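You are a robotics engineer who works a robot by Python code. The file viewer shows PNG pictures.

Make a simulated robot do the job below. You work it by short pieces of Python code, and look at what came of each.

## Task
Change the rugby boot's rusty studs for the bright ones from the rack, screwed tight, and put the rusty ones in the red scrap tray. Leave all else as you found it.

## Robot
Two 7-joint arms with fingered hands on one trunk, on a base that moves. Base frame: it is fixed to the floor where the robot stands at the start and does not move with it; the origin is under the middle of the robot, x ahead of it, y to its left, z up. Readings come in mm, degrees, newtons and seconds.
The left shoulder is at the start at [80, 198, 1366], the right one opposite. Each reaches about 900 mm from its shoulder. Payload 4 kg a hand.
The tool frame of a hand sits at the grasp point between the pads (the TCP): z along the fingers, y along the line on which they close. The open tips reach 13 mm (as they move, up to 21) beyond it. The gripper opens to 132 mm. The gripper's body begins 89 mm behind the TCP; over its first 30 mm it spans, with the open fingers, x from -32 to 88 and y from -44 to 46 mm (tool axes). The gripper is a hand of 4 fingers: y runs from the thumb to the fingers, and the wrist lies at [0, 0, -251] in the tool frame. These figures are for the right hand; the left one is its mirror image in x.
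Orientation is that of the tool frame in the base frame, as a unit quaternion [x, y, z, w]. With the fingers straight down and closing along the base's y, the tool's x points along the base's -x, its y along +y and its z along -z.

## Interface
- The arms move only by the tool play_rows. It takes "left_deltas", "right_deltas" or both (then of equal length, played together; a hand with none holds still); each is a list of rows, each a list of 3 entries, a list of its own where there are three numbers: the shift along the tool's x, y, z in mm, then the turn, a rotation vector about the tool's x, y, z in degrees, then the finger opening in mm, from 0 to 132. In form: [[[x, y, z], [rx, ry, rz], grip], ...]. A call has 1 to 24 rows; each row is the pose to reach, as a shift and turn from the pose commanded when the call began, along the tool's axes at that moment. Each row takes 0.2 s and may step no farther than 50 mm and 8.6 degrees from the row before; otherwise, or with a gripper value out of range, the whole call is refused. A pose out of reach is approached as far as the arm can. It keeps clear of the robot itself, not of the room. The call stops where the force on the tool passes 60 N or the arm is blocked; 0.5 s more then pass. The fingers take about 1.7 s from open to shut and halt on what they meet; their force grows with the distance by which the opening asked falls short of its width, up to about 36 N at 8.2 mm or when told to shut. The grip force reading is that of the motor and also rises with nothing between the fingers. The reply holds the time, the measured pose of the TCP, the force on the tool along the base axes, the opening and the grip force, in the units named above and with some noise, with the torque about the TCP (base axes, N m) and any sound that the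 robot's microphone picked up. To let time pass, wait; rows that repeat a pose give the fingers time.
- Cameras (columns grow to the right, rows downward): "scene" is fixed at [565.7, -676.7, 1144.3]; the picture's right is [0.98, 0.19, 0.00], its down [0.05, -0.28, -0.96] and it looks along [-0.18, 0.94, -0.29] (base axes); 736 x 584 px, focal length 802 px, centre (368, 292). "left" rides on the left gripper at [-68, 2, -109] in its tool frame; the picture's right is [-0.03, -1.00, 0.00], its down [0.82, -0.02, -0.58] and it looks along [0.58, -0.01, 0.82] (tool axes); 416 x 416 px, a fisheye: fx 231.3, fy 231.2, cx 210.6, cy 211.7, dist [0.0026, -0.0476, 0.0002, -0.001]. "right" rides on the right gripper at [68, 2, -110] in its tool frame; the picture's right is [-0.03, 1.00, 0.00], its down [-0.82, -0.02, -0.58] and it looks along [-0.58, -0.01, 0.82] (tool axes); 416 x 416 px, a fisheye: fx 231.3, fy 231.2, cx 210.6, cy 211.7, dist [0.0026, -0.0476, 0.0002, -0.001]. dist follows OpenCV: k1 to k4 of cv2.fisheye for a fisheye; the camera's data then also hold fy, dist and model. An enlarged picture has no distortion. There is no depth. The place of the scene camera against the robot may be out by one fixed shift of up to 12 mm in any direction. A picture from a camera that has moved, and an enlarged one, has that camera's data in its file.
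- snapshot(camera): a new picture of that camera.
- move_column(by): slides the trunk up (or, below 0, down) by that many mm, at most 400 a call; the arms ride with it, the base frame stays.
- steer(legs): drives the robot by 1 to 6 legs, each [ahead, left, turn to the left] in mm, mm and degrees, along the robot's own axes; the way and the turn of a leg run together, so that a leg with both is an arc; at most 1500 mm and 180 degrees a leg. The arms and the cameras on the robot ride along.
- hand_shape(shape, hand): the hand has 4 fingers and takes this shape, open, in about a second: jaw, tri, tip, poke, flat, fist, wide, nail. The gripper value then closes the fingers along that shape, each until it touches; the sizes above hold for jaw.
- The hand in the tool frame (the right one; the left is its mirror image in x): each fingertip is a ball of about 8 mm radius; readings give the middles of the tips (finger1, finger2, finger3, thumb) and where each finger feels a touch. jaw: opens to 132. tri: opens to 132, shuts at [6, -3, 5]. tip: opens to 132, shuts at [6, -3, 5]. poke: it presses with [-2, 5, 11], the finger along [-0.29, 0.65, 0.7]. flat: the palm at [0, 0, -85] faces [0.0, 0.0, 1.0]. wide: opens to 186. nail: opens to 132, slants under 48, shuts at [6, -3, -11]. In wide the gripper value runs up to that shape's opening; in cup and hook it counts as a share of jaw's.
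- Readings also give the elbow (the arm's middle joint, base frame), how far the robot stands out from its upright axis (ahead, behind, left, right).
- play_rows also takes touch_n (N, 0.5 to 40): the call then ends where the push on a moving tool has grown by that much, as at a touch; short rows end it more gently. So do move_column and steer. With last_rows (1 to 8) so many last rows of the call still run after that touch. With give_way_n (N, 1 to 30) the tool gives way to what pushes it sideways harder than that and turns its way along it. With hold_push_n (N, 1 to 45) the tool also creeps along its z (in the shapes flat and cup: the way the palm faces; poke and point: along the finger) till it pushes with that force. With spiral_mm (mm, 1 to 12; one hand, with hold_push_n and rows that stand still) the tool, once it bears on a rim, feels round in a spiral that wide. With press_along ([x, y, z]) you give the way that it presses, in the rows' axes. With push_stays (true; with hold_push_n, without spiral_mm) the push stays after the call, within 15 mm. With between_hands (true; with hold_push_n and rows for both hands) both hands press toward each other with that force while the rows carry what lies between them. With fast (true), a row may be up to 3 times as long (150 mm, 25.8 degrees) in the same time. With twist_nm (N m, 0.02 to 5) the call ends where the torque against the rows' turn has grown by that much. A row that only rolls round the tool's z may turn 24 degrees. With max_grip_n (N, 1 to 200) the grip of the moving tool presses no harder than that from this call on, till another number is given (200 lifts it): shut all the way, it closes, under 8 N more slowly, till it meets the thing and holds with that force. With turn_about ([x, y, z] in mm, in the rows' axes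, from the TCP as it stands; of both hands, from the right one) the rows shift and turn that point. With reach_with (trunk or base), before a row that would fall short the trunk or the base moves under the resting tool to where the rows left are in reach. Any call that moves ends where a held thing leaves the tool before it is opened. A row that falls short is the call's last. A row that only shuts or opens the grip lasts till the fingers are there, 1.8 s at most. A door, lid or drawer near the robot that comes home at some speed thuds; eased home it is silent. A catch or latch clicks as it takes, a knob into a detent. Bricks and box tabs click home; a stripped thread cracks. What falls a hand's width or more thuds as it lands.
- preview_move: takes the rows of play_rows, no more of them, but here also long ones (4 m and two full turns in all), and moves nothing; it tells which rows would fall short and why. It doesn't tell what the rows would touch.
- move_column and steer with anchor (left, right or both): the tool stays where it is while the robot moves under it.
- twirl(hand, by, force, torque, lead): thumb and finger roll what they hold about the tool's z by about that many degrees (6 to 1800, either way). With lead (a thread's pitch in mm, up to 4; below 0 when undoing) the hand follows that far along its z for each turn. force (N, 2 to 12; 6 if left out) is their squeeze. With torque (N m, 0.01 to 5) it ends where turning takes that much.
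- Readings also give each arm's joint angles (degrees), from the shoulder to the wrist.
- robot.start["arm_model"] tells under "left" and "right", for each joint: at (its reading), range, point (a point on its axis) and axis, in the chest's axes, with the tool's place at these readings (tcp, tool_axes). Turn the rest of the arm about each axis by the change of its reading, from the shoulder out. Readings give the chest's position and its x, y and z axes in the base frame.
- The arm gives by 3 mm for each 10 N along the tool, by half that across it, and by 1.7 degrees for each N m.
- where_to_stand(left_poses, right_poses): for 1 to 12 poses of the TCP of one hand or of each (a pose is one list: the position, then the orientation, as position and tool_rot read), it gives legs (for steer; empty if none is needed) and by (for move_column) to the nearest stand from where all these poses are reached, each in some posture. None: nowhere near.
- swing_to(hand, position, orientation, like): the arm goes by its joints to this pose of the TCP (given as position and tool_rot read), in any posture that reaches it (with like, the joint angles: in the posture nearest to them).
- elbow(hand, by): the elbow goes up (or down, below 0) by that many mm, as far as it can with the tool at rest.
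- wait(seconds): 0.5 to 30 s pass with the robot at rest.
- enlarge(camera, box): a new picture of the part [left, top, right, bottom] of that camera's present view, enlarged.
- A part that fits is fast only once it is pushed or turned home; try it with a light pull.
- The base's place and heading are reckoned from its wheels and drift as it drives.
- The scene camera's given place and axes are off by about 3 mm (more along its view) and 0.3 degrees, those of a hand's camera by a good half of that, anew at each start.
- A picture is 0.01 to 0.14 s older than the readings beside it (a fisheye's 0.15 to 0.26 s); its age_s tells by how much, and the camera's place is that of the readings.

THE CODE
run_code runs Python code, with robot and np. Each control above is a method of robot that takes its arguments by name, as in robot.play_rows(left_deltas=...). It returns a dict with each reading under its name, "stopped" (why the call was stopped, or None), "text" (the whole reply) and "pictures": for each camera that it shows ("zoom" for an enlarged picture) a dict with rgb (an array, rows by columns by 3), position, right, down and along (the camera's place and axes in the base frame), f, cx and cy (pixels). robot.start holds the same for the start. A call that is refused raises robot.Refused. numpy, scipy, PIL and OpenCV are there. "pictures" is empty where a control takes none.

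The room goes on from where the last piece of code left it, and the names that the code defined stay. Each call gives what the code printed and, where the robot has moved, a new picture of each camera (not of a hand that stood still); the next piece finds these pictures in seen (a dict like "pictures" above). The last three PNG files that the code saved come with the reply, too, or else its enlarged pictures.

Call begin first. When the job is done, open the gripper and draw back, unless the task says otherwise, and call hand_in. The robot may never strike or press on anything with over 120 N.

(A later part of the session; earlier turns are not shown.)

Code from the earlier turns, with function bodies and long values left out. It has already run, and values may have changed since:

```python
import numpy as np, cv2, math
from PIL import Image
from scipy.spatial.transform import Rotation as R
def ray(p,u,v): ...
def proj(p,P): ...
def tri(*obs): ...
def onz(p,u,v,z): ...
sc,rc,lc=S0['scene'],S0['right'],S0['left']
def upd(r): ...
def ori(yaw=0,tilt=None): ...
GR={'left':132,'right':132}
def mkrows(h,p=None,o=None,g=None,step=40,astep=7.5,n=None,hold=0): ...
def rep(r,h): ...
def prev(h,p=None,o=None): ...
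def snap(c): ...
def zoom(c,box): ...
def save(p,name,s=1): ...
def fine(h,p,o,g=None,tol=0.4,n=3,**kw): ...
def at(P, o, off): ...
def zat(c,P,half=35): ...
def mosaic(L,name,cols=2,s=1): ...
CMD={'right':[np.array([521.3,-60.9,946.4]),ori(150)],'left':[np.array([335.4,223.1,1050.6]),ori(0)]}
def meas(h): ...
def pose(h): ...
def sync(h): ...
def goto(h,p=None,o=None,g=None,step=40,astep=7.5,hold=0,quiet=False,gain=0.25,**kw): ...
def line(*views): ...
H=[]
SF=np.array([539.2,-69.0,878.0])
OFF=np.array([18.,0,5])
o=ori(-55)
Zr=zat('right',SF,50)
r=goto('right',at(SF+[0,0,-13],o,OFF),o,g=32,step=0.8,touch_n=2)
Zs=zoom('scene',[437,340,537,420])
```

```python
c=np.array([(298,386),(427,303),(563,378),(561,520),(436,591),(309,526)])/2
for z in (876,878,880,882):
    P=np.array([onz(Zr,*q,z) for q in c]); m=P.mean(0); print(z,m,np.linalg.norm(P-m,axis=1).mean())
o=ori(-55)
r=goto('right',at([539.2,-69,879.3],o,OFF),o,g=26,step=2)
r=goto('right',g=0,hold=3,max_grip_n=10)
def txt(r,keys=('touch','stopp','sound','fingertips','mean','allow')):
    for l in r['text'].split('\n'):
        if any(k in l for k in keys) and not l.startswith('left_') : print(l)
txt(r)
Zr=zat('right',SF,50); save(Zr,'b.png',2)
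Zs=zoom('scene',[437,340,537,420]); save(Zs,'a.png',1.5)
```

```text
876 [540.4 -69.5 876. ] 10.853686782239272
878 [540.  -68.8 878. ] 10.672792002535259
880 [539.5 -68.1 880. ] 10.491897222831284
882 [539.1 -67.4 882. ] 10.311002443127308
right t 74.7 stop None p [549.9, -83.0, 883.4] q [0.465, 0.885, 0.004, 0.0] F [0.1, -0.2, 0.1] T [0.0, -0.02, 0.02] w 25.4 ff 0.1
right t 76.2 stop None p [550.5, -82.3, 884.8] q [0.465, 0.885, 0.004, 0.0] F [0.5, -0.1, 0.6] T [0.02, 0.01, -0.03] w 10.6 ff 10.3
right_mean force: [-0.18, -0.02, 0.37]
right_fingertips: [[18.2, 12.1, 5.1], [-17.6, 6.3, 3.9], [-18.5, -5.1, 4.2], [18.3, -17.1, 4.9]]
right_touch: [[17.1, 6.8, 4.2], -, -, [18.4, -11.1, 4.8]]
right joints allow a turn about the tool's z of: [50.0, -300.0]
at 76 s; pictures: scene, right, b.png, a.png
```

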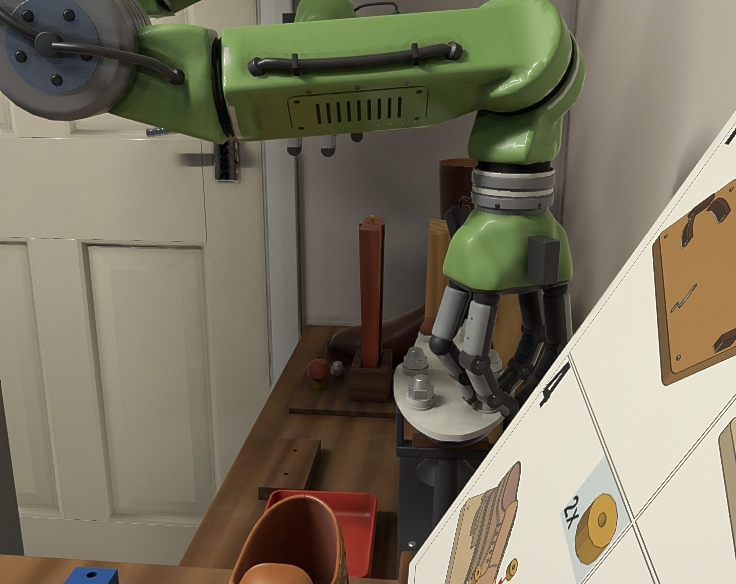

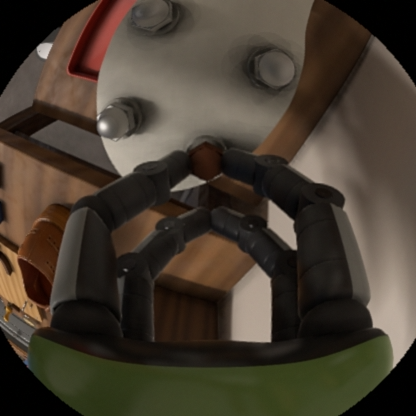

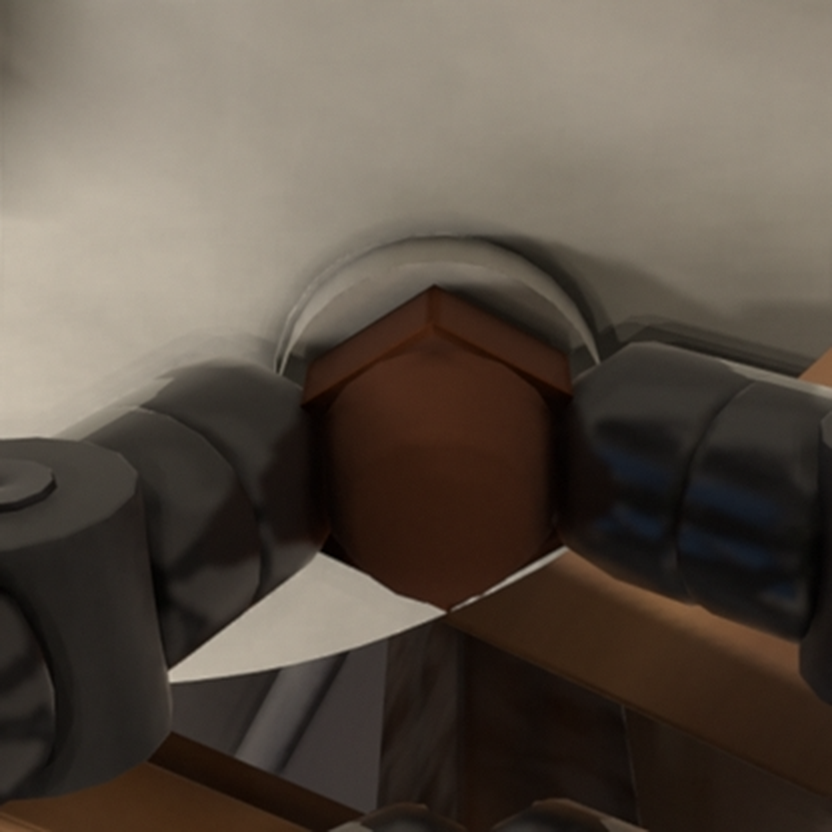

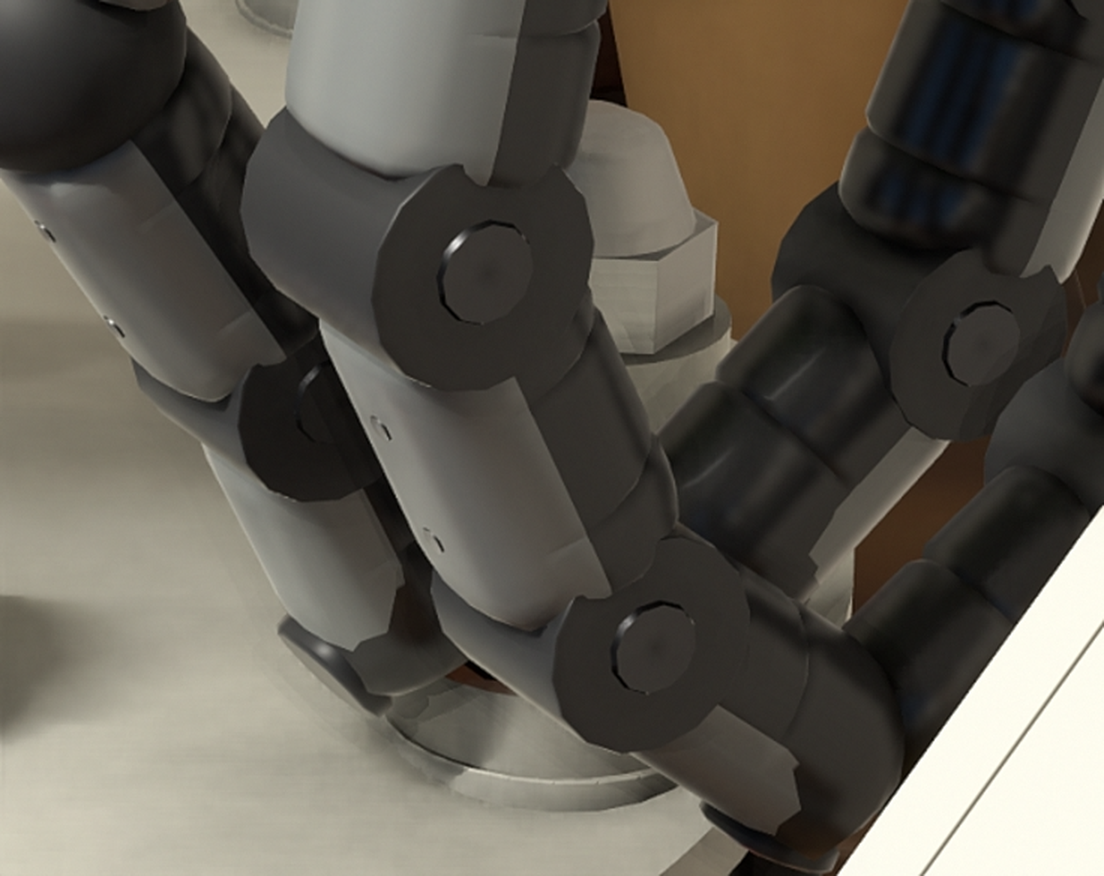

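```python
def yaw_of(o):
    x=o.apply([-1,0,0]); return math.degrees(math.atan2(x[1],x[0]))
def touches(r,h='right'):
    for l in r['text'].split('\n'):
        if l.startswith(h+'_touch'): return l
    return None
print(r.get('right_touch'))
def turn(h,deg,piv,dz=0,per=6,hold=0,g=0,**kw):
    # deg: + = anticlockwise seen from above ; dz: + = up
    n=max(1,int(np.ceil(abs(deg)/per)))
    rows=[[[0,0,-dz*i/n],[0,0,-deg*i/n],g] for i in range(1,n+1)]
    rows+= [rows[-1]]*hold
    p0,o0=pose(h); piv=np.array(piv,float)
    r=upd(robot.play_rows(**{h+'_deltas':rows},turn_about=piv.tolist(),**kw)); GR[h]=g
    if r['stopped'] or 'hold_push_n' in kw: sync(h)
    else:
        o1=o0*R.from_euler('z',-deg,degrees=True)
        CMD[h]=[p0+o0.apply(piv+[0,0,-dz])-o1.apply(piv),o1]
    pm,om=meas(h); F=np.array(r[h+'_ft_force']); T=np.array(r[h+'_torque'])
    Ts=T+np.cross(-om.apply(piv)/1000,F)
    print('yaw %.1f'%yaw_of(om),'piv',pm+om.apply(piv),'F',F,'Tz %.3f (%.3f)'%(Ts[2],T[2]),'w',r[h+'_gripper_width'],'ff',r[h+'_finger_force'],r.get(h+'_touch'),r['stopped'] or '',[l for l in r['text'].split('\n') if 'sound' in l or 'hear' in l])
    return r
piv=[18,-2,5]
r=turn('right',0,piv,hold=3,max_grip_n=25)
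for i in range(4):
    r=turn('right',5,piv,per=2.5,hold=2,twist_nm=0.8)
    if r['stopped']: break
Zr=zat('right',SF,50); save(Zr,'b.png',2)
```

```text
[[17.1, 6.8, 4.2], None, None, [18.4, -11.1, 4.8]]
yaw -55.3 piv [538.4 -68.7 879.6] F [-0.2 -0.1  0. ] Tz 0.006 (0.010) w 10.6 ff 25.1 [[17.5, 7.0, 4.9], None, None, [18.0, -11.7, 5.0]]  []
yaw -50.6 piv [538.8 -68.7 877.7] F [ 0.4 -1.4  0. ] Tz -0.083 (-0.070) w 10.6 ff 24.7 [[19.0, 7.1, 5.0], None, None, [19.2, -10.9, 5.5]]  []
yaw -45.6 piv [537.1 -69.3 879.1] F [ 1.4 -2.2 -0.3] Tz -0.215 (-0.200) w 10.6 ff 24.7 [[19.2, 7.7, 5.9], None, None, [19.0, -11.3, 5.0]]  []
yaw -40.9 piv [538.7 -69.6 878.3] F [ 0.7  0.2 -1.2] Tz -0.230 (-0.240) w 10.6 ff 24.6 [[19.1, 8.8, 6.8], None, None, [18.3, -10.4, 5.3]]  []
yaw -35.7 piv [539.3 -69.5 879.7] F [1.1 0.8 0.2] Tz -0.158 (-0.180) w 10.6 ff 25.2 [[19.7, 7.9, 5.9], None, None, [17.5, -11.5, 4.6]]  []
at 81 s; pictures: scene, right, b.png
```

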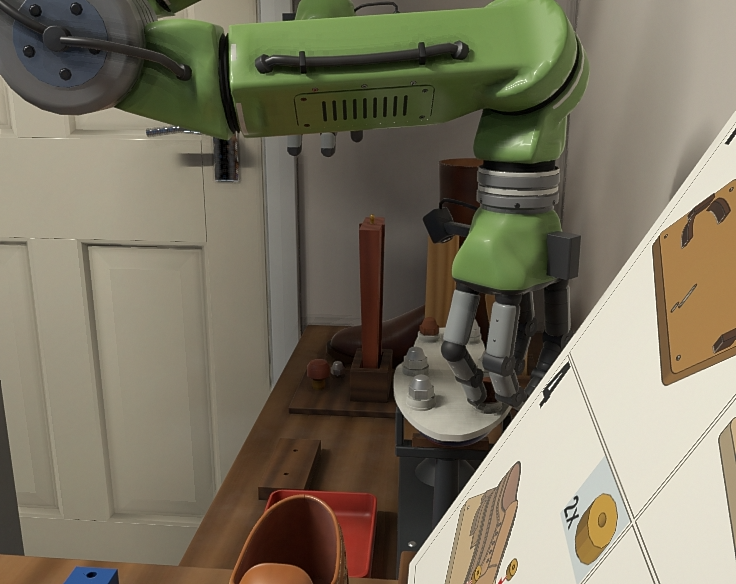

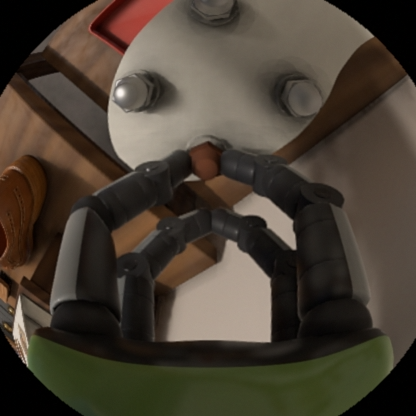

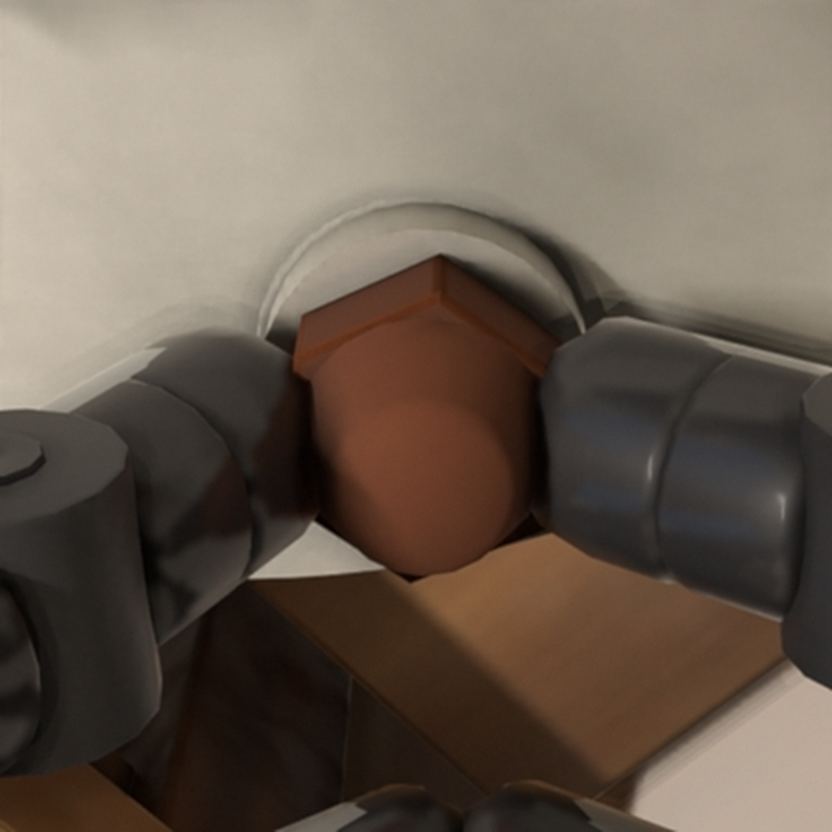

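```python
for i in range(6):
    r=turn('right',10,piv,dz=0.03,per=5,hold=2,twist_nm=0.6)
    if r['stopped']: break
Zr=zat('right',SF,50); save(Zr,'b.png',2)
Zs=zoom('scene',[437,340,537,420]); save(Zs,'a.png',1.5)
```

```text
yaw -25.3 piv [537.6 -69.2 879. ] F [ 0.6 -1.5 -0.9] Tz -0.092 (-0.070) w 10.6 ff 24.8 [[18.4, 7.1, 5.4], None, None, [18.8, -10.5, 6.1]]  []
yaw -15.3 piv [538.7 -68.8 877.5] F [-0.6  0.5  0.2] Tz -0.003 (-0.010) w 10.5 ff 24.7 [[17.4, 7.4, 5.2], None, None, [18.3, -10.7, 5.0]]  []
yaw -5.5 piv [537.5 -68.4 879.4] F [1.7 1.2 0.6] Tz -0.029 (-0.050) w 10.5 ff 25.4 [[18.4, 7.1, 4.4], None, None, [19.1, -10.5, 4.6]]  []
yaw 4.5 piv [538.1 -68.7 878.7] F [ 0.5  1.6 -0.3] Tz -0.063 (-0.090) w 10.5 ff 25.6 [[18.9, 8.3, 6.1], None, None, [17.7, -11.2, 5.2]]  []
yaw 14.4 piv [537.5 -69.  877.5] F [-0.7 -0.4 -0.5] Tz -0.032 (-0.030) w 10.5 ff 25.0 [[18.2, 6.5, 5.1], None, None, [17.5, -11.0, 5.0]]  []
yaw 24.5 piv [538.6 -68.1 878.5] F [-0.4  0.3 -0.3] Tz -0.052 (-0.060) w 10.5 ff 25.3 [[17.9, 6.8, 5.3], None, None, [17.8, -11.0, 4.9]]  []
at 89 s; pictures: scene, right, b.png, a.png
```

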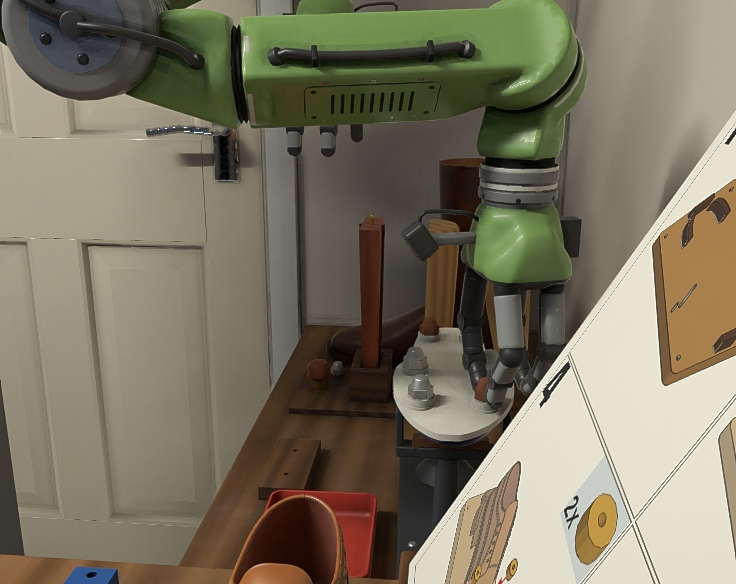

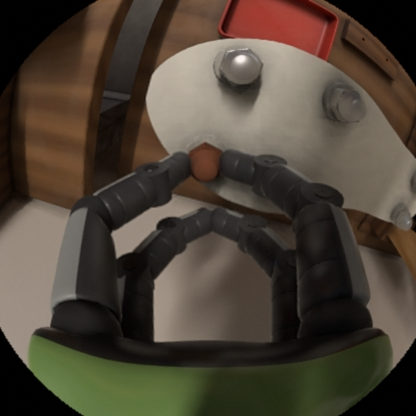

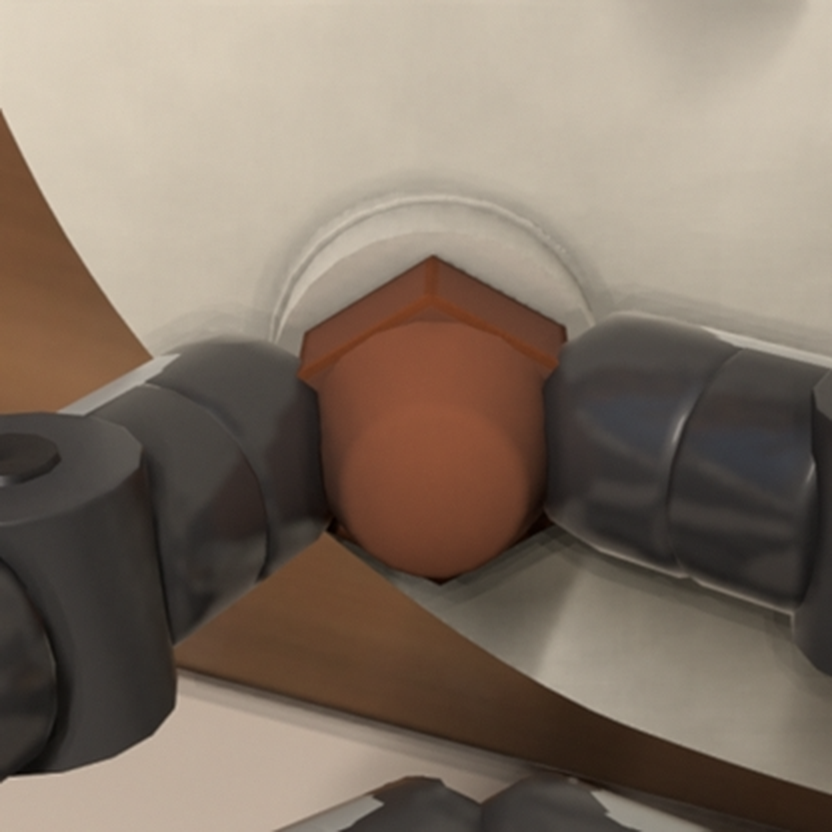

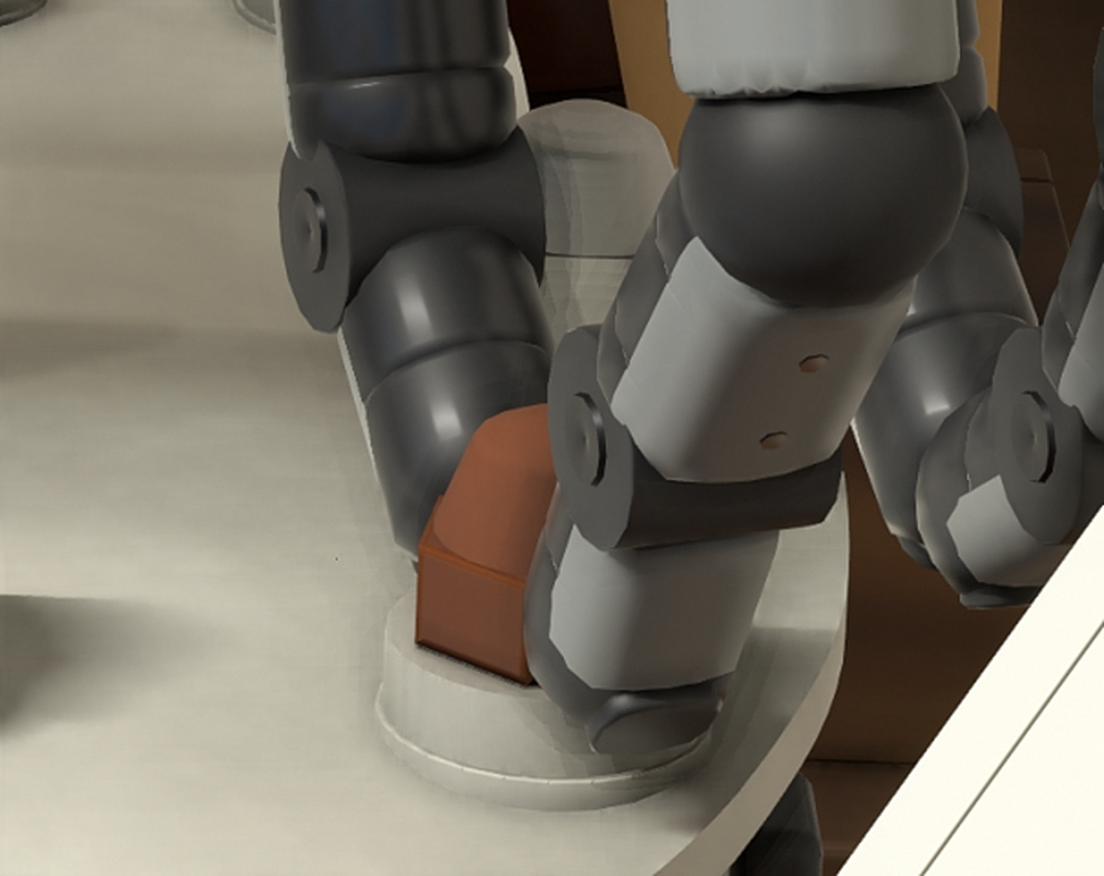

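```python
def info(r,h,piv):
    pm,om=meas(h); F=np.array(r[h+'_ft_force']); T=np.array(r[h+'_torque'])
    if h+'_mean force' in r: F=np.array(r[h+'_mean force'])
    Ts=T+np.cross(-om.apply(piv)/1000,F)
    t=r.get(h+'_touch'); 
    return 'yaw %.1f'%yaw_of(om)+' piv %s F %s Tz %.3f w %s ff %s %s %s %s'%(pm+om.apply(piv),F,Ts[2],r[h+'_gripper_width'],r[h+'_finger_force'],t,r['stopped'] or '',' '.join(l for l in r['text'].split('\n') if 'sound' in l or 'hear' in l or 'microphone' in l))
def arc(h,P,o,g,off=OFF,per=8,step=40,hold=0,quiet=False,**kw):
    off=np.array(off,float)
    p0,o0=pose(h); P0=p0+o0.apply(off)
    if P is None: P=P0
    if o is None: o=o0
    d=o0.inv().apply(np.array(P,float)-P0); rv=np.degrees((o0.inv()*o).as_rotvec())
    n=max(1,int(np.ceil(max(np.linalg.norm(d)/step,np.linalg.norm(rv)/per))))
    rows=[[(d*i/n).tolist(),(rv*i/n).tolist(),float(g)] for i in range(1,n+1)]
    rows+=[rows[-1]]*hold
    r=upd(robot.play_rows(**{h+'_deltas':rows},turn_about=off.tolist(),**kw)); GR[h]=g
    pc=at(P,o,off); pm,om=meas(h)
    if r['stopped'] or 'hold_push_n' in kw or np.linalg.norm(pm-pc)>6: sync(h)
    else:
        k=0.15 if np.linalg.norm(r[h+'_ft_force'])<1.5 and g>0 else 0
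        CMD[h]=[pc+k*(pm-pc),R.from_rotvec(k*(om*o.inv()).as_rotvec())*o]
    if not quiet: print(info(r,h,off))
    return r
def undo(h,P,y0,y1,lead=1.0,grip=20,op=26,pull=2.0):
    P=np.array(P,float)
    arc(h,None,None,op,hold=2,quiet=True)
    r=arc(h,P,ori(y0),op,touch_n=6)
    if r['stopped']: return r,None
    r=arc(h,None,None,0,hold=2,max_grip_n=grip)
    r=arc(h,P+[0,0,lead*(y1-y0)/360],ori(y1),0,hold=2,twist_nm=0.5)
    if r['stopped']: return r,None
    p0,o0=pose(h); P1=p0+o0.apply(OFF)
    r=arc(h,P1+[0,0,pull],None,0,step=1,hold=3)
    fz=r[h+'_mean force'][2]
    if fz<-2: arc(h,P1,None,0,quiet=True)
    return r,fz
PF=np.array([538.4,-68.7,878.9]); tot=80
ims=[]
for i in range(2):
    r,fz=undo('right',PF,-95,25); tot+=120; PF[2]+=0.33; print('total',tot,'fz',fz)
    ims.append(zoom('scene',[457,360,517,420]))
    if fz is None or fz>-2: break
mosaic(ims,'a.png')
```

```text
yaw -95.1 piv [538.5 -66.6 878.6] F [-0.1 -1.3 -0.1] Tz 0.040 w 27.2 ff 0.2 None  
yaw -94.9 piv [538.4 -68.  878.9] F [-0.2 -0.1  0.3] Tz -0.033 w 9.6 ff 20.2 [[19.3, 8.3, 5.4], None, None, [18.8, -9.2, 5.0]]  
yaw 24.8 piv [538.  -68.4 878.9] F [-1.5  0.7  0.1] Tz -0.027 w 9.7 ff 20.1 [[19.0, 9.0, 3.8], None, None, [19.1, -10.4, 4.8]]  
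yaw 24.7 piv [539.3 -67.7 879.5] F [-1.   1.2 -4. ] Tz -0.013 w 9.5 ff 20.4 [[18.9, 9.2, 3.6], None, None, [19.5, -8.7, 5.7]]  
total 200 fz -3.97
yaw -95.1 piv [538.  -69.  878.7] F [-0.7 -0.1  0.2] Tz -0.012 w 27.2 ff 0.0 None  
yaw -94.8 piv [538.5 -69.4 877.7] F [ 0.3 -0.1  0.2] Tz -0.034 w 9.7 ff 19.8 [[20.1, 9.4, 7.0], None, None, [19.6, -9.5, 4.7]]  
yaw 25.0 piv [538.6 -68.9 878.4] F [-1.3  2.6  0.3] Tz -0.088 w 9.1 ff 20.2 [[20.0, 9.2, 4.6], None, None, [19.4, -8.6, 4.1]]  
yaw 24.8 piv [539.1 -69.1 879.8] F [-0.6  1.9 -3.1] Tz -0.035 w 9.1 ff 20.2 [[18.7, 8.3, 5.2], None, None, [18.6, -8.4, 4.5]]  
total 320 fz -3.15
at 113 s; pictures: scene, a.png
```

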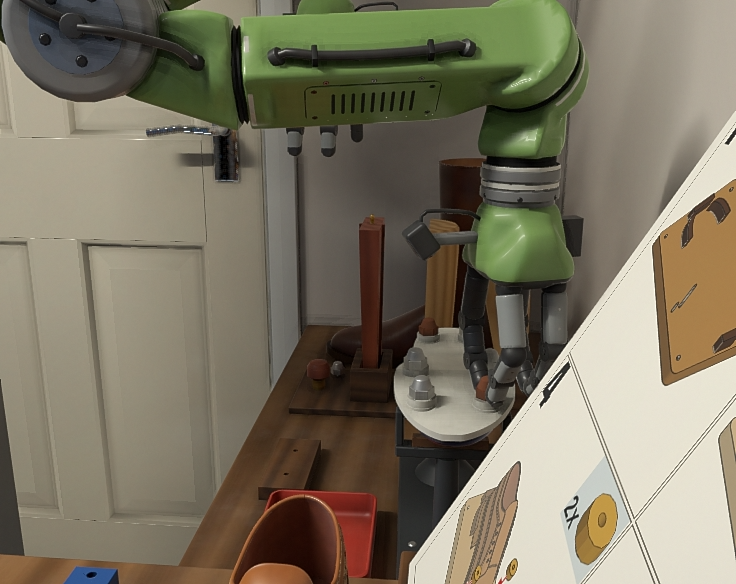

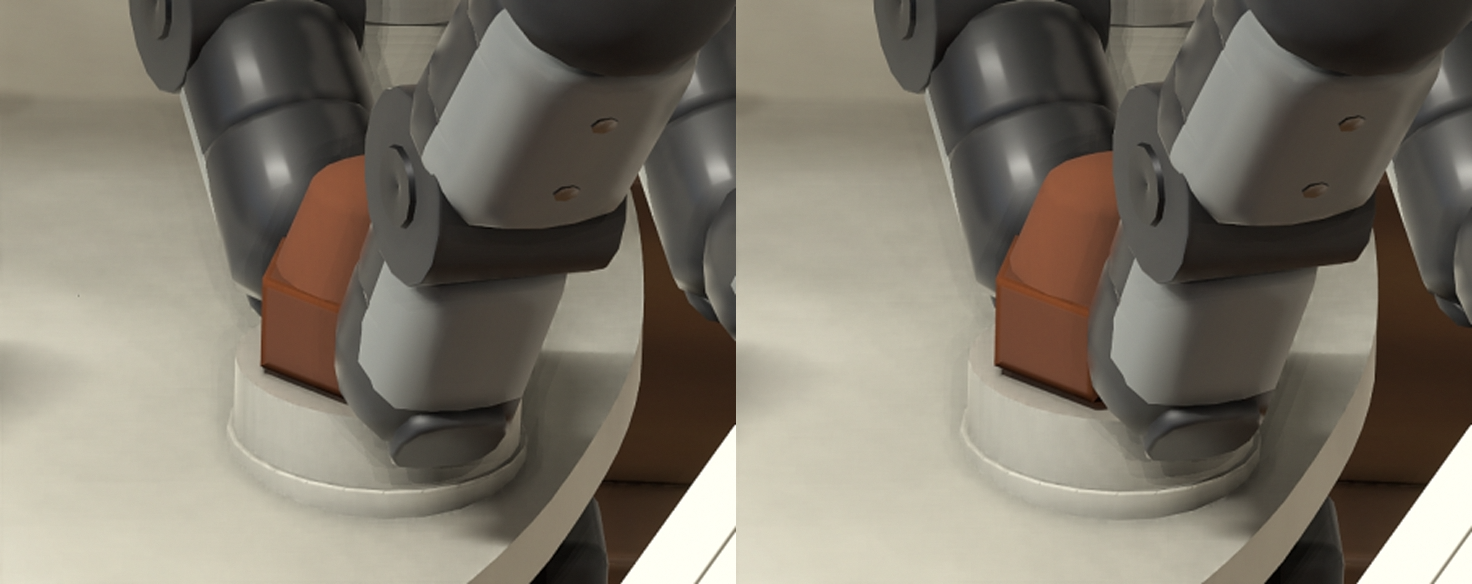

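```python
import glob; print(sorted(glob.glob('*.png'))[:20])
REF=np.array(Image.open('002_zoom.png').convert('RGB'))
def bootcheck(show=True):
    z=zoom('scene',[370,290,540,460])['rgb']
    out=[]
    for nm,(x0,y0,x1,y1) in dict(frontb=(195,285,305,415),midn=(185,190,280,290),heelr=(238,90,322,185),toe=(280,480,420,530)).items():
        t=cv2.cvtColor(REF[y0:y1,x0:x1],cv2.COLOR_RGB2GRAY); a=cv2.cvtColor(np.asarray(z),cv2.COLOR_RGB2GRAY)[y0-30:y1+30,x0-30:x1+30]
        m=cv2.matchTemplate(a,t,cv2.TM_CCOEFF_NORMED); _,mx,_,l=cv2.minMaxLoc(m)
        out.append((nm,l[0]-30,l[1]-30,round(mx,2)))
    print(out,'(1 px = 0.24 mm at the toe)')
    if show: mosaic([REF,z],'a.png')
bootcheck()
```

```text
['a.png', 'b.png', 'h101.png', 'h11.png']
Traceback (most recent call last):
  File "code23", line 3, in <module>
    REF=np.array(Image.open('002_zoom.png').convert('RGB'))
                 ~~~~~~~~~~^^^^^^^^^^^^^^^^
FileNotFoundError: [Errno 2] No such file or directory: '002_zoom.png'
at 113 s; pictures: none, as the robot has not moved
```

```python
def bootcheck(show=True):
    cur=np.asarray(snap('scene')['rgb']); ref=np.asarray(sc['rgb'])
    up=lambda a: cv2.resize(cv2.cvtColor(a.astype(np.uint8),cv2.COLOR_RGB2GRAY),None,fx=4,fy=4,interpolation=cv2.INTER_CUBIC)
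    A,B=up(cur),up(ref); out=[]
    for nm,b in dict(frontb=(402,372,438,412),midn=(400,344,432,376),heelL=(412,336,440,346),toe=(425,425,470,446),stand=(394,440,420,462)).items():
        x0,y0,x1,y1=[4*v for v in b]
        m=cv2.matchTemplate(A[y0-30:y1+30,x0-30:x1+30],B[y0:y1,x0:x1],cv2.TM_CCOEFF_NORMED); _,mx,_,l=cv2.minMaxLoc(m)
        out.append((nm,(l[0]-30)/4,(l[1]-30)/4,round(mx,2)))
    print(out,'(1 px = 0.8 mm)')
    if show: mosaic([ref[300:500,370:540],cur[300:500,370:540]],'a.png',s=4)
bootcheck()
```

```text
[('frontb', 0.5, 0.5, 0.95), ('midn', 0.0, 0.5, 0.96), ('heelL', -0.75, 0.25, 0.98), ('toe', 0.75, 0.0, 1.0), ('stand', 0.0, 0.0, 0.99)] (1 px = 0.8 mm)
at 113 s; pictures: a.png
```

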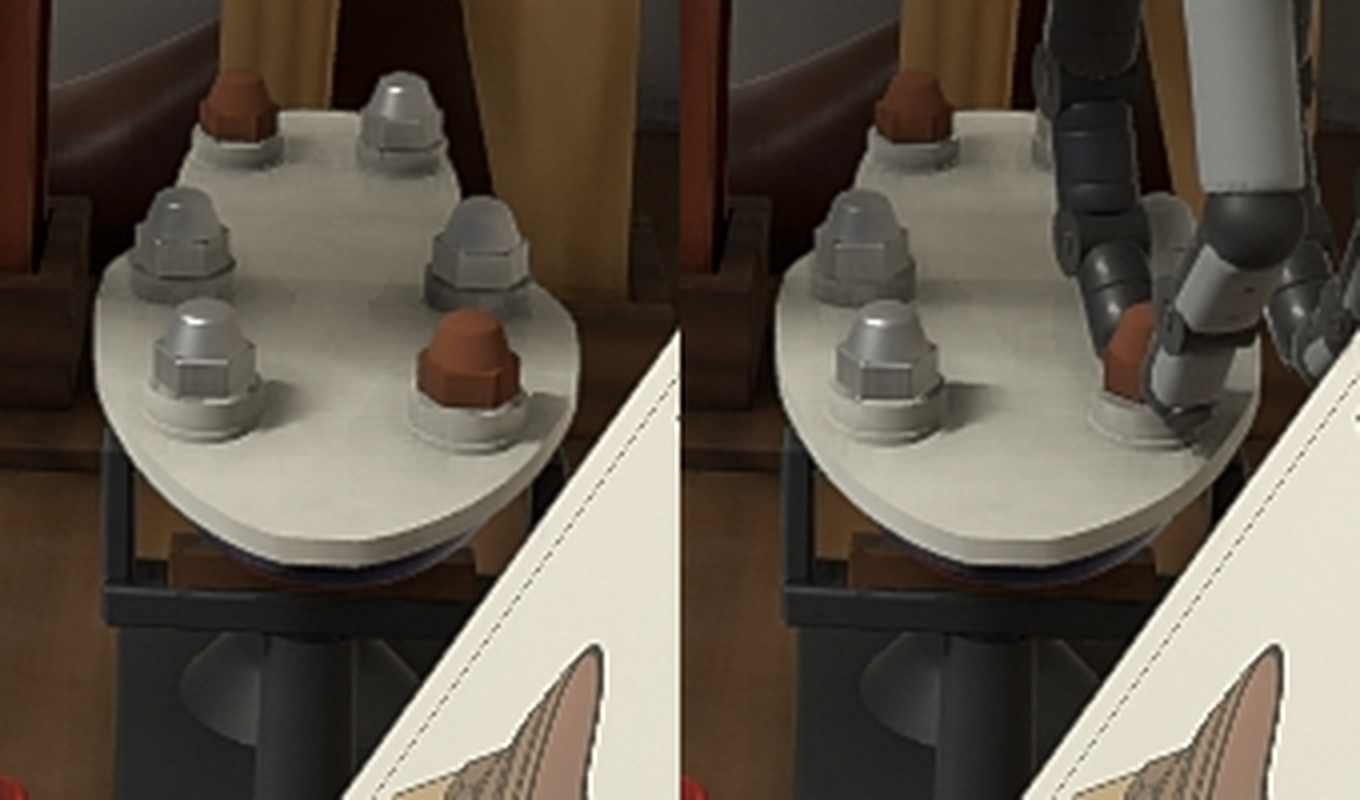

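```python
def tcenter(r,h):
    t=r.get(h+'_touch')
    if not t or t[0] is None or t[3] is None: return None
    pm,om=meas(h); return pm+om.apply((np.array(t[0])+np.array(t[3]))/2)
def undo(h,P,y0,y1,lead=1.0,grip=20,op=26,pull=2.0):
    arc(h,None,None,op,hold=2,quiet=True)
    r=arc(h,P,ori(y0),op,touch_n=6,quiet=True)
    if r['stopped']: print(info(r,h,OFF)); return r,None
    r=arc(h,None,None,0,hold=2,max_grip_n=grip,quiet=True); c0=tcenter(r,h)
    if c0 is None: print(info(r,h,OFF)); return r,None
    P[2]+=lead*(y1-y0)/360
    r=arc(h,P,ori(y1),0,hold=2,twist_nm=0.5); c1=tcenter(r,h)
    if r['stopped'] or c1 is None: return r,None
    f0=r[h+'_mean force'][2]
    r=arc(h,P+[0,0,pull],None,0,step=1,hold=3,quiet=True)
    fz=r[h+'_mean force'][2]
    if fz<-1.2: arc(h,P,None,0,quiet=True)
    P[:2]+=0.3*((c0+c1)[:2]/2-P[:2])
    print('   centre',c0,c1,'f0',f0,'fz',fz,'P',P)
    return r,fz
ims=[]
for i in range(4):
    r,fz=undo('right',PF,-95,25,lead=0.9); tot+=120; print('total',tot)
    ims.append(zoom('scene',[457,360,517,420]))
    if fz is None or fz>-1.2: break
mosaic(ims,'a.png'); bootcheck(False)
```

```text
yaw 25.1 piv [539.  -68.2 878.8] F [ 0.5 -0.5  0.4] Tz -0.041 w 10.9 ff 20.4 [[18.7, 9.0, 3.6], None, None, [17.7, -8.5, 3.7]]  
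   centre [538.6 -69.8 880.5] [538.7 -68.1 880.2] f0 0.41 fz -3.79 P [538.5 -68.8 879.9]
total 440
yaw 25.1 piv [538.8 -69.9 880.5] F [ 0.5  0.7 -0.2] Tz -0.003 w 10.1 ff 20.4 [[19.1, 8.4, 5.0], None, None, [17.8, -9.7, 3.9]]  
   centre [538.5 -66.8 878.7] [538.7 -70.7 881. ] f0 -0.2 fz -4.01 P [538.5 -68.8 880.2]
total 560
yaw 24.7 piv [539.5 -68.3 879.1] F [-1.4  0.6 -0.1] Tz -0.050 w 8.2 ff 19.9 [[18.4, 10.3, 5.3], None, None, [18.0, -8.1, 4.9]]  
   centre [539.6 -67.2 879.1] [538.8 -67.4 879. ] f0 -0.05 fz -3.15 P [538.7 -68.3 880.5]
total 680
yaw -94.9 piv [538.9 -69.4 879.8] F [-0.1  0.  -0.1] Tz -0.001 w 10.2 ff 0.0 None  
total 800
[('frontb', 0.75, 0.25, 0.92), ('midn', -4.75, 4.0, 0.61), ('heelL', -1.25, 1.25, 0.67), ('toe', 1.0, 0.0, 0.98), ('stand', 0.0, 0.0, 1.0)] (1 px = 0.8 mm)
at 158 s; pictures: scene, right, a.png
```

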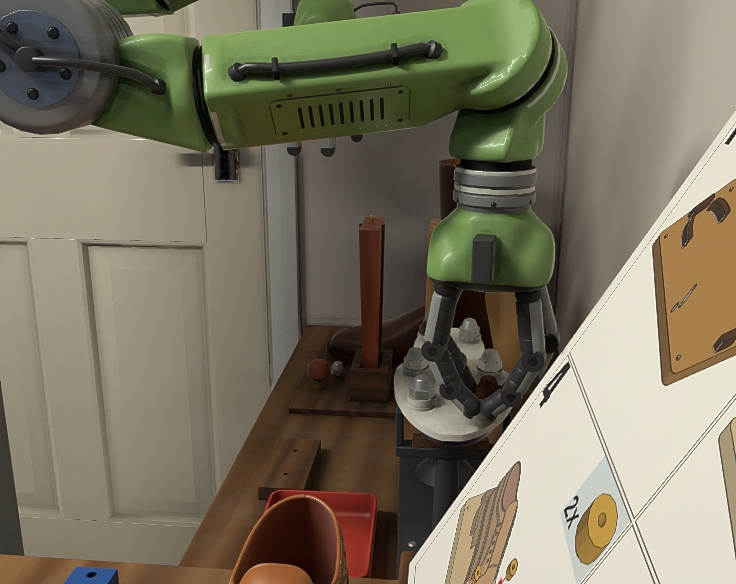

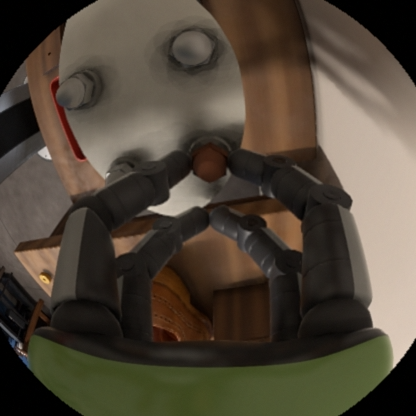

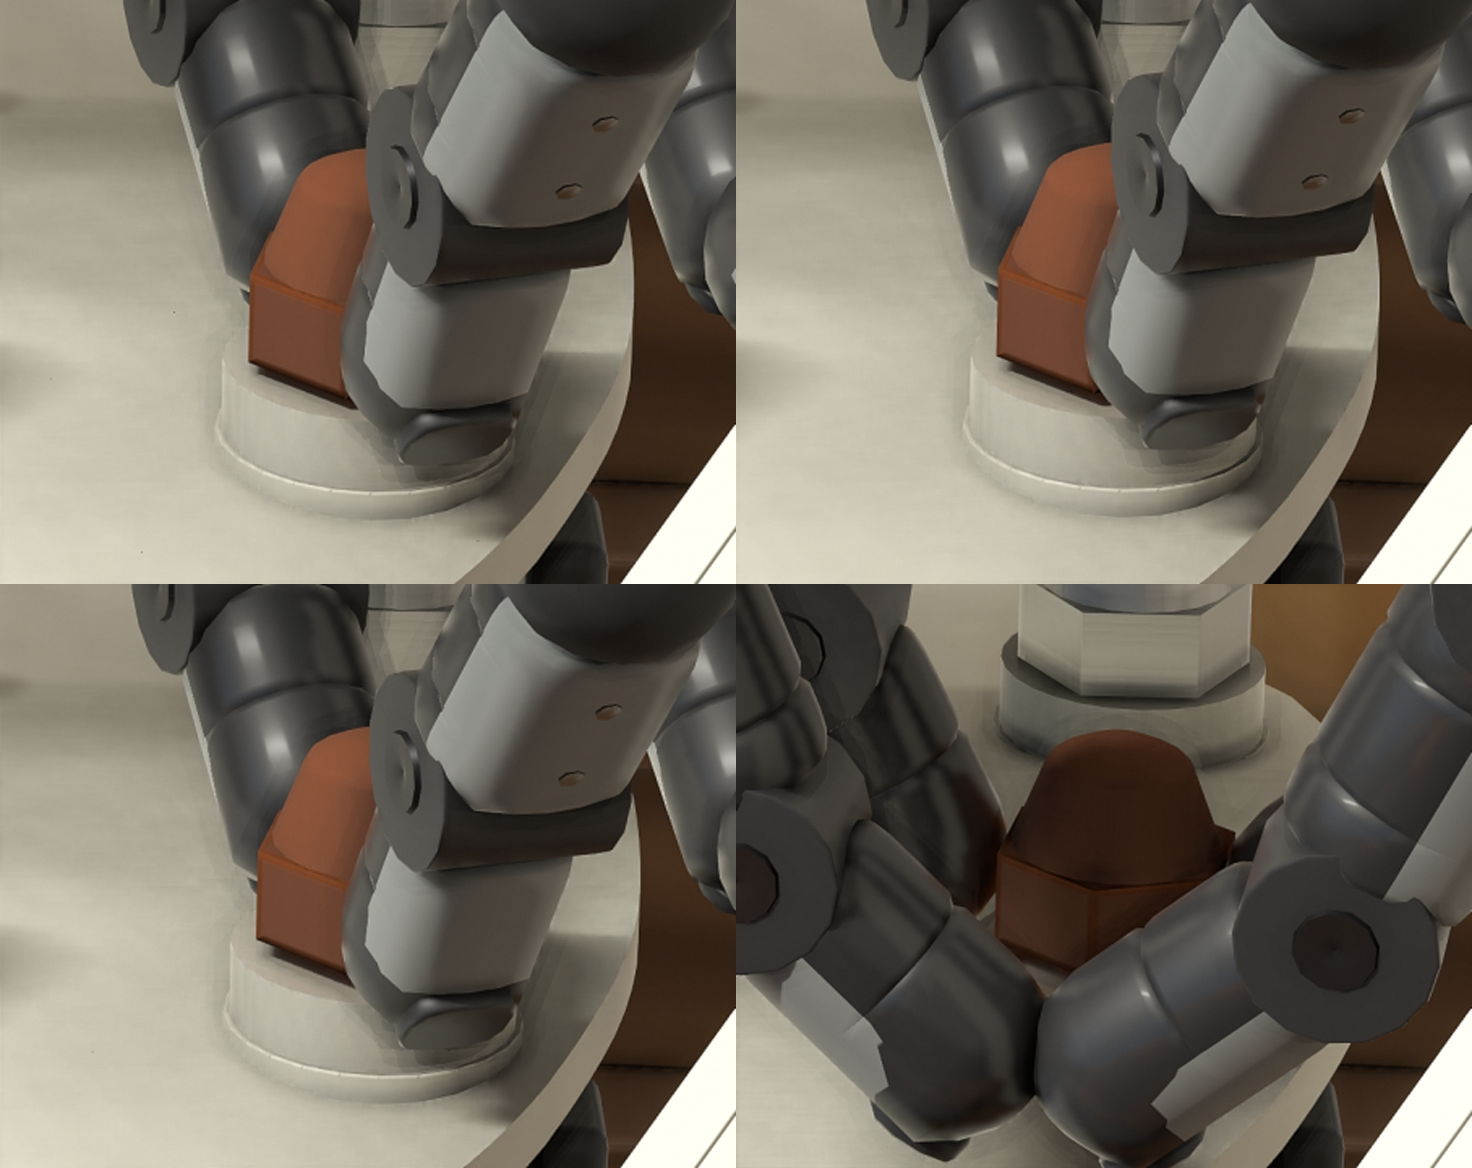

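```python
def close(h,grip=20,quiet=True):
    for i in range(5):
        r=arc(h,None,None,0,hold=2,max_grip_n=grip,quiet=True)
        if r[h+'_finger_force']>0.8*min(grip,35): break
    if not quiet: print(info(r,h,OFF))
    return r
def undo(h,P,y0,y1,lead=1.0,grip=20,op=26,pull=2.0,regrip=True):
    if regrip:
        arc(h,None,None,op,hold=3,quiet=True)
        r=arc(h,P,ori(y0),op,touch_n=6,quiet=True)
        if r['stopped']: print(info(r,h,OFF)); return r,None
    r=close(h,grip); c0=tcenter(r,h)
    if c0 is None: print(info(r,h,OFF)); return r,None
    P[2]+=lead*(y1-y0)/360
    r=arc(h,P,ori(y1),0,hold=2,twist_nm=0.5); c1=tcenter(r,h)
    if r['stopped'] or c1 is None: return r,None
    f0=r[h+'_mean force'][2]
    r=arc(h,P+[0,0,pull],None,0,step=1,hold=3,quiet=True)
    fz=r[h+'_mean force'][2]
    if fz<-1.2: arc(h,P,None,0,quiet=True)
    P[:2]+=0.3*((c0+c1)[:2]/2-P[:2])
    print('   centre',c0,c1,'f0',f0,'fz',fz,'P',P)
    return r,fz
ims=[]; tot=680
for i in range(4):
    r,fz=undo('right',PF,-95,25,lead=0.85,regrip=i>0); tot+=120; print('total',tot)
    ims.append(zoom('scene',[457,360,517,420]))
    if fz is None or fz>-1.2: break
mosaic(ims,'a.png'); bootcheck(False)
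```

```text
yaw 25.0 piv [538.9 -68.2 878.6] F [-0.9  0.5  0.3] Tz -0.015 w 8.8 ff 19.5 [[19.1, 9.0, 5.0], None, None, [17.8, -8.2, 4.2]]  
   centre [538.9 -68.4 879.9] [538.3 -68.  879. ] f0 0.29 fz -4.06 P [538.7 -68.3 880.7]
total 800
yaw 25.0 piv [539.  -66.9 882.2] F [-0.6  0.2 -0.3] Tz 0.018 w 10.4 ff 19.3 [[18.7, 9.0, 3.8], None, None, [19.1, -8.4, 4.1]]  
   centre [538.3 -67.1 881.7] [538.  -67.  883.3] f0 -0.35 fz -4.53 P [538.5 -67.9 881. ]
total 920
yaw 25.2 piv [539.4 -69.1 880.9] F [-0.8 -2.1  0. ] Tz -0.038 w 8.2 ff 20.0 [[19.0, 10.1, 5.0], None, None, [19.1, -8.7, 4.6]]  
   centre [539.5 -66.4 882.4] [538.1 -69.  881.1] f0 0.0 fz -3.04 P [538.6 -67.8 881.3]
total 1040
yaw 25.2 piv [537.5 -67.9 880.6] F [ 0.6 -0.4 -0.6] Tz -0.002 w 8.8 ff 20.2 [[19.6, 8.2, 5.3], None, None, [18.3, -8.4, 5.5]]  
   centre [539.8 -67.9 880.9] [536.7 -68.4 880.2] f0 -0.58 fz -2.94 P [538.5 -67.9 881.6]
total 1160
[('frontb', 0.75, 0.25, 0.95), ('midn', 0.0, 0.5, 0.96), ('heelL', -0.75, 0.0, 0.99), ('toe', 0.75, -0.25, 1.0), ('stand', 0.0, 0.0, 1.0)] (1 px = 0.8 mm)
at 203 s; pictures: scene, right, a.png
```

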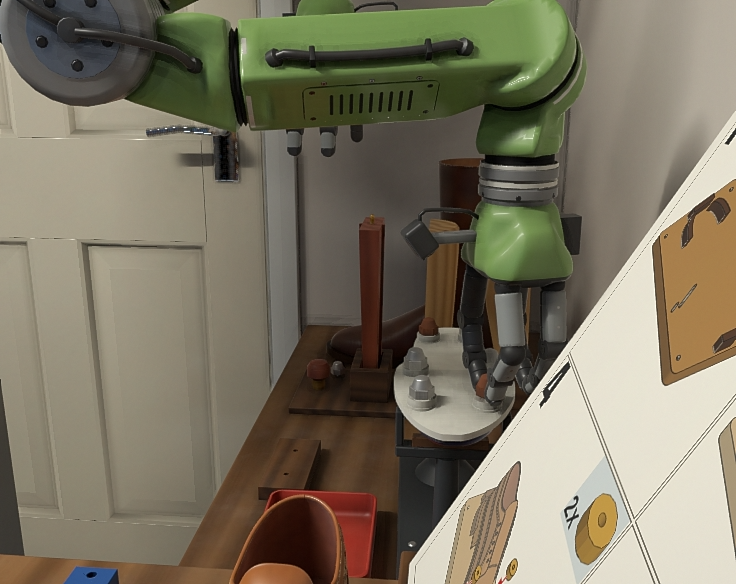

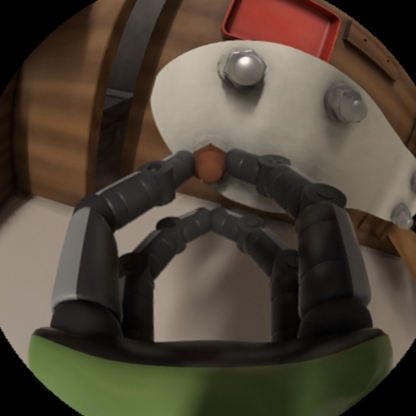

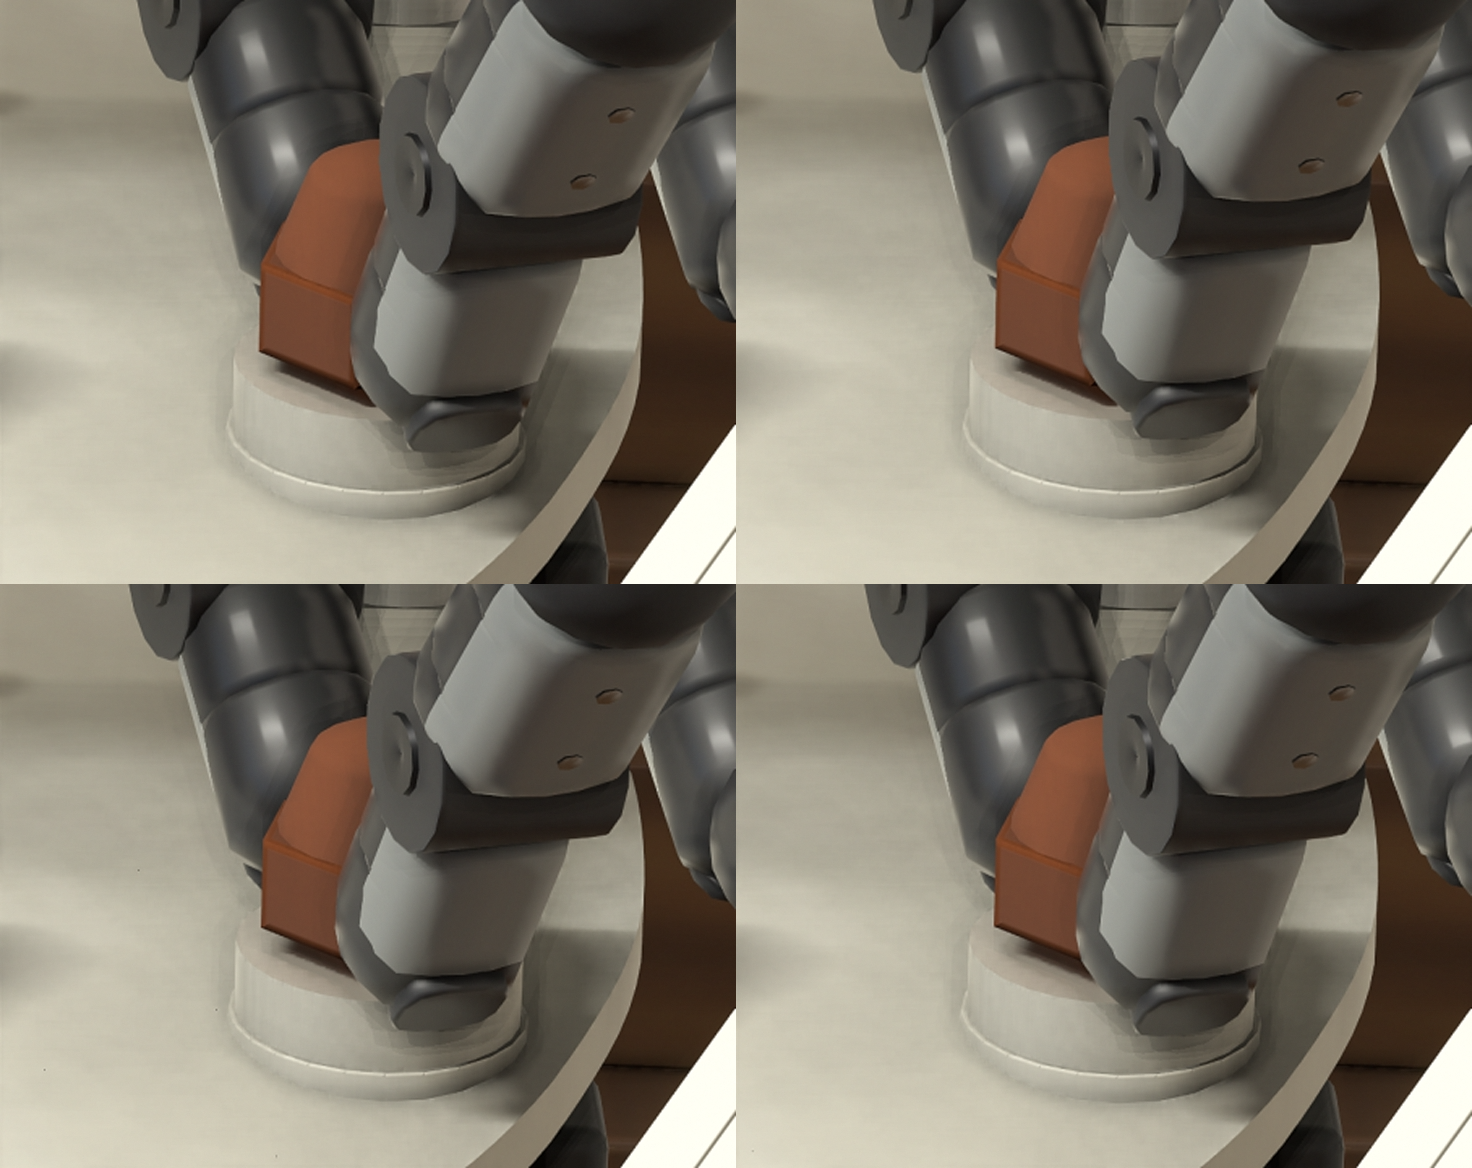

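```python
ims=[]
for i in range(6):
    r,fz=undo('right',PF,-95,25,lead=0.8); tot+=120; print('total',tot)
    ims.append(zoom('scene',[457,360,517,420]))
    if fz is None or fz>-1.2: break
mosaic(ims[-4:],'a.png'); bootcheck(False)
```

```text
yaw 25.1 piv [538.9 -67.7 881.5] F [ 0.5 -2.  -0.1] Tz -0.086 w 9.5 ff 18.9 [[18.5, 10.4, 5.3], None, None, [18.6, -8.2, 5.0]]  
   centre [539.3 -67.1 879.7] [537.9 -66.9 881.3] f0 -0.13 fz -3.8 P [538.5 -67.7 881.9]
total 1280
yaw 25.1 piv [538.2 -67.9 881. ] F [-1.2 -0.3 -0.3] Tz -0.025 w 9.9 ff 20.1 [[19.2, 9.0, 5.3], None, None, [19.1, -9.3, 4.0]]  
   centre [539.1 -66.2 882.5] [537.2 -68.6 881.4] f0 -0.31 fz -4.07 P [538.4 -67.6 882.1]
total 1400
yaw 25.0 piv [538.6 -66.5 883.1] F [-0.7 -0.7  0.1] Tz -0.016 w 10.5 ff 19.5 [[18.5, 9.4, 3.6], None, None, [17.6, -9.1, 3.4]]  
   centre [538.8 -67.2 881.7] [538.5 -66.4 884.6] f0 0.12 fz -0.3 P [538.5 -67.3 882.4]
total 1520
[('frontb', 1.0, 0.25, 0.95), ('midn', 0.0, 0.5, 0.95), ('heelL', -0.75, 0.0, 0.99), ('toe', 1.5, 0.0, 1.0), ('stand', 0.0, 0.0, 1.0)] (1 px = 0.8 mm)
at 238 s; pictures: scene, right, a.png
```

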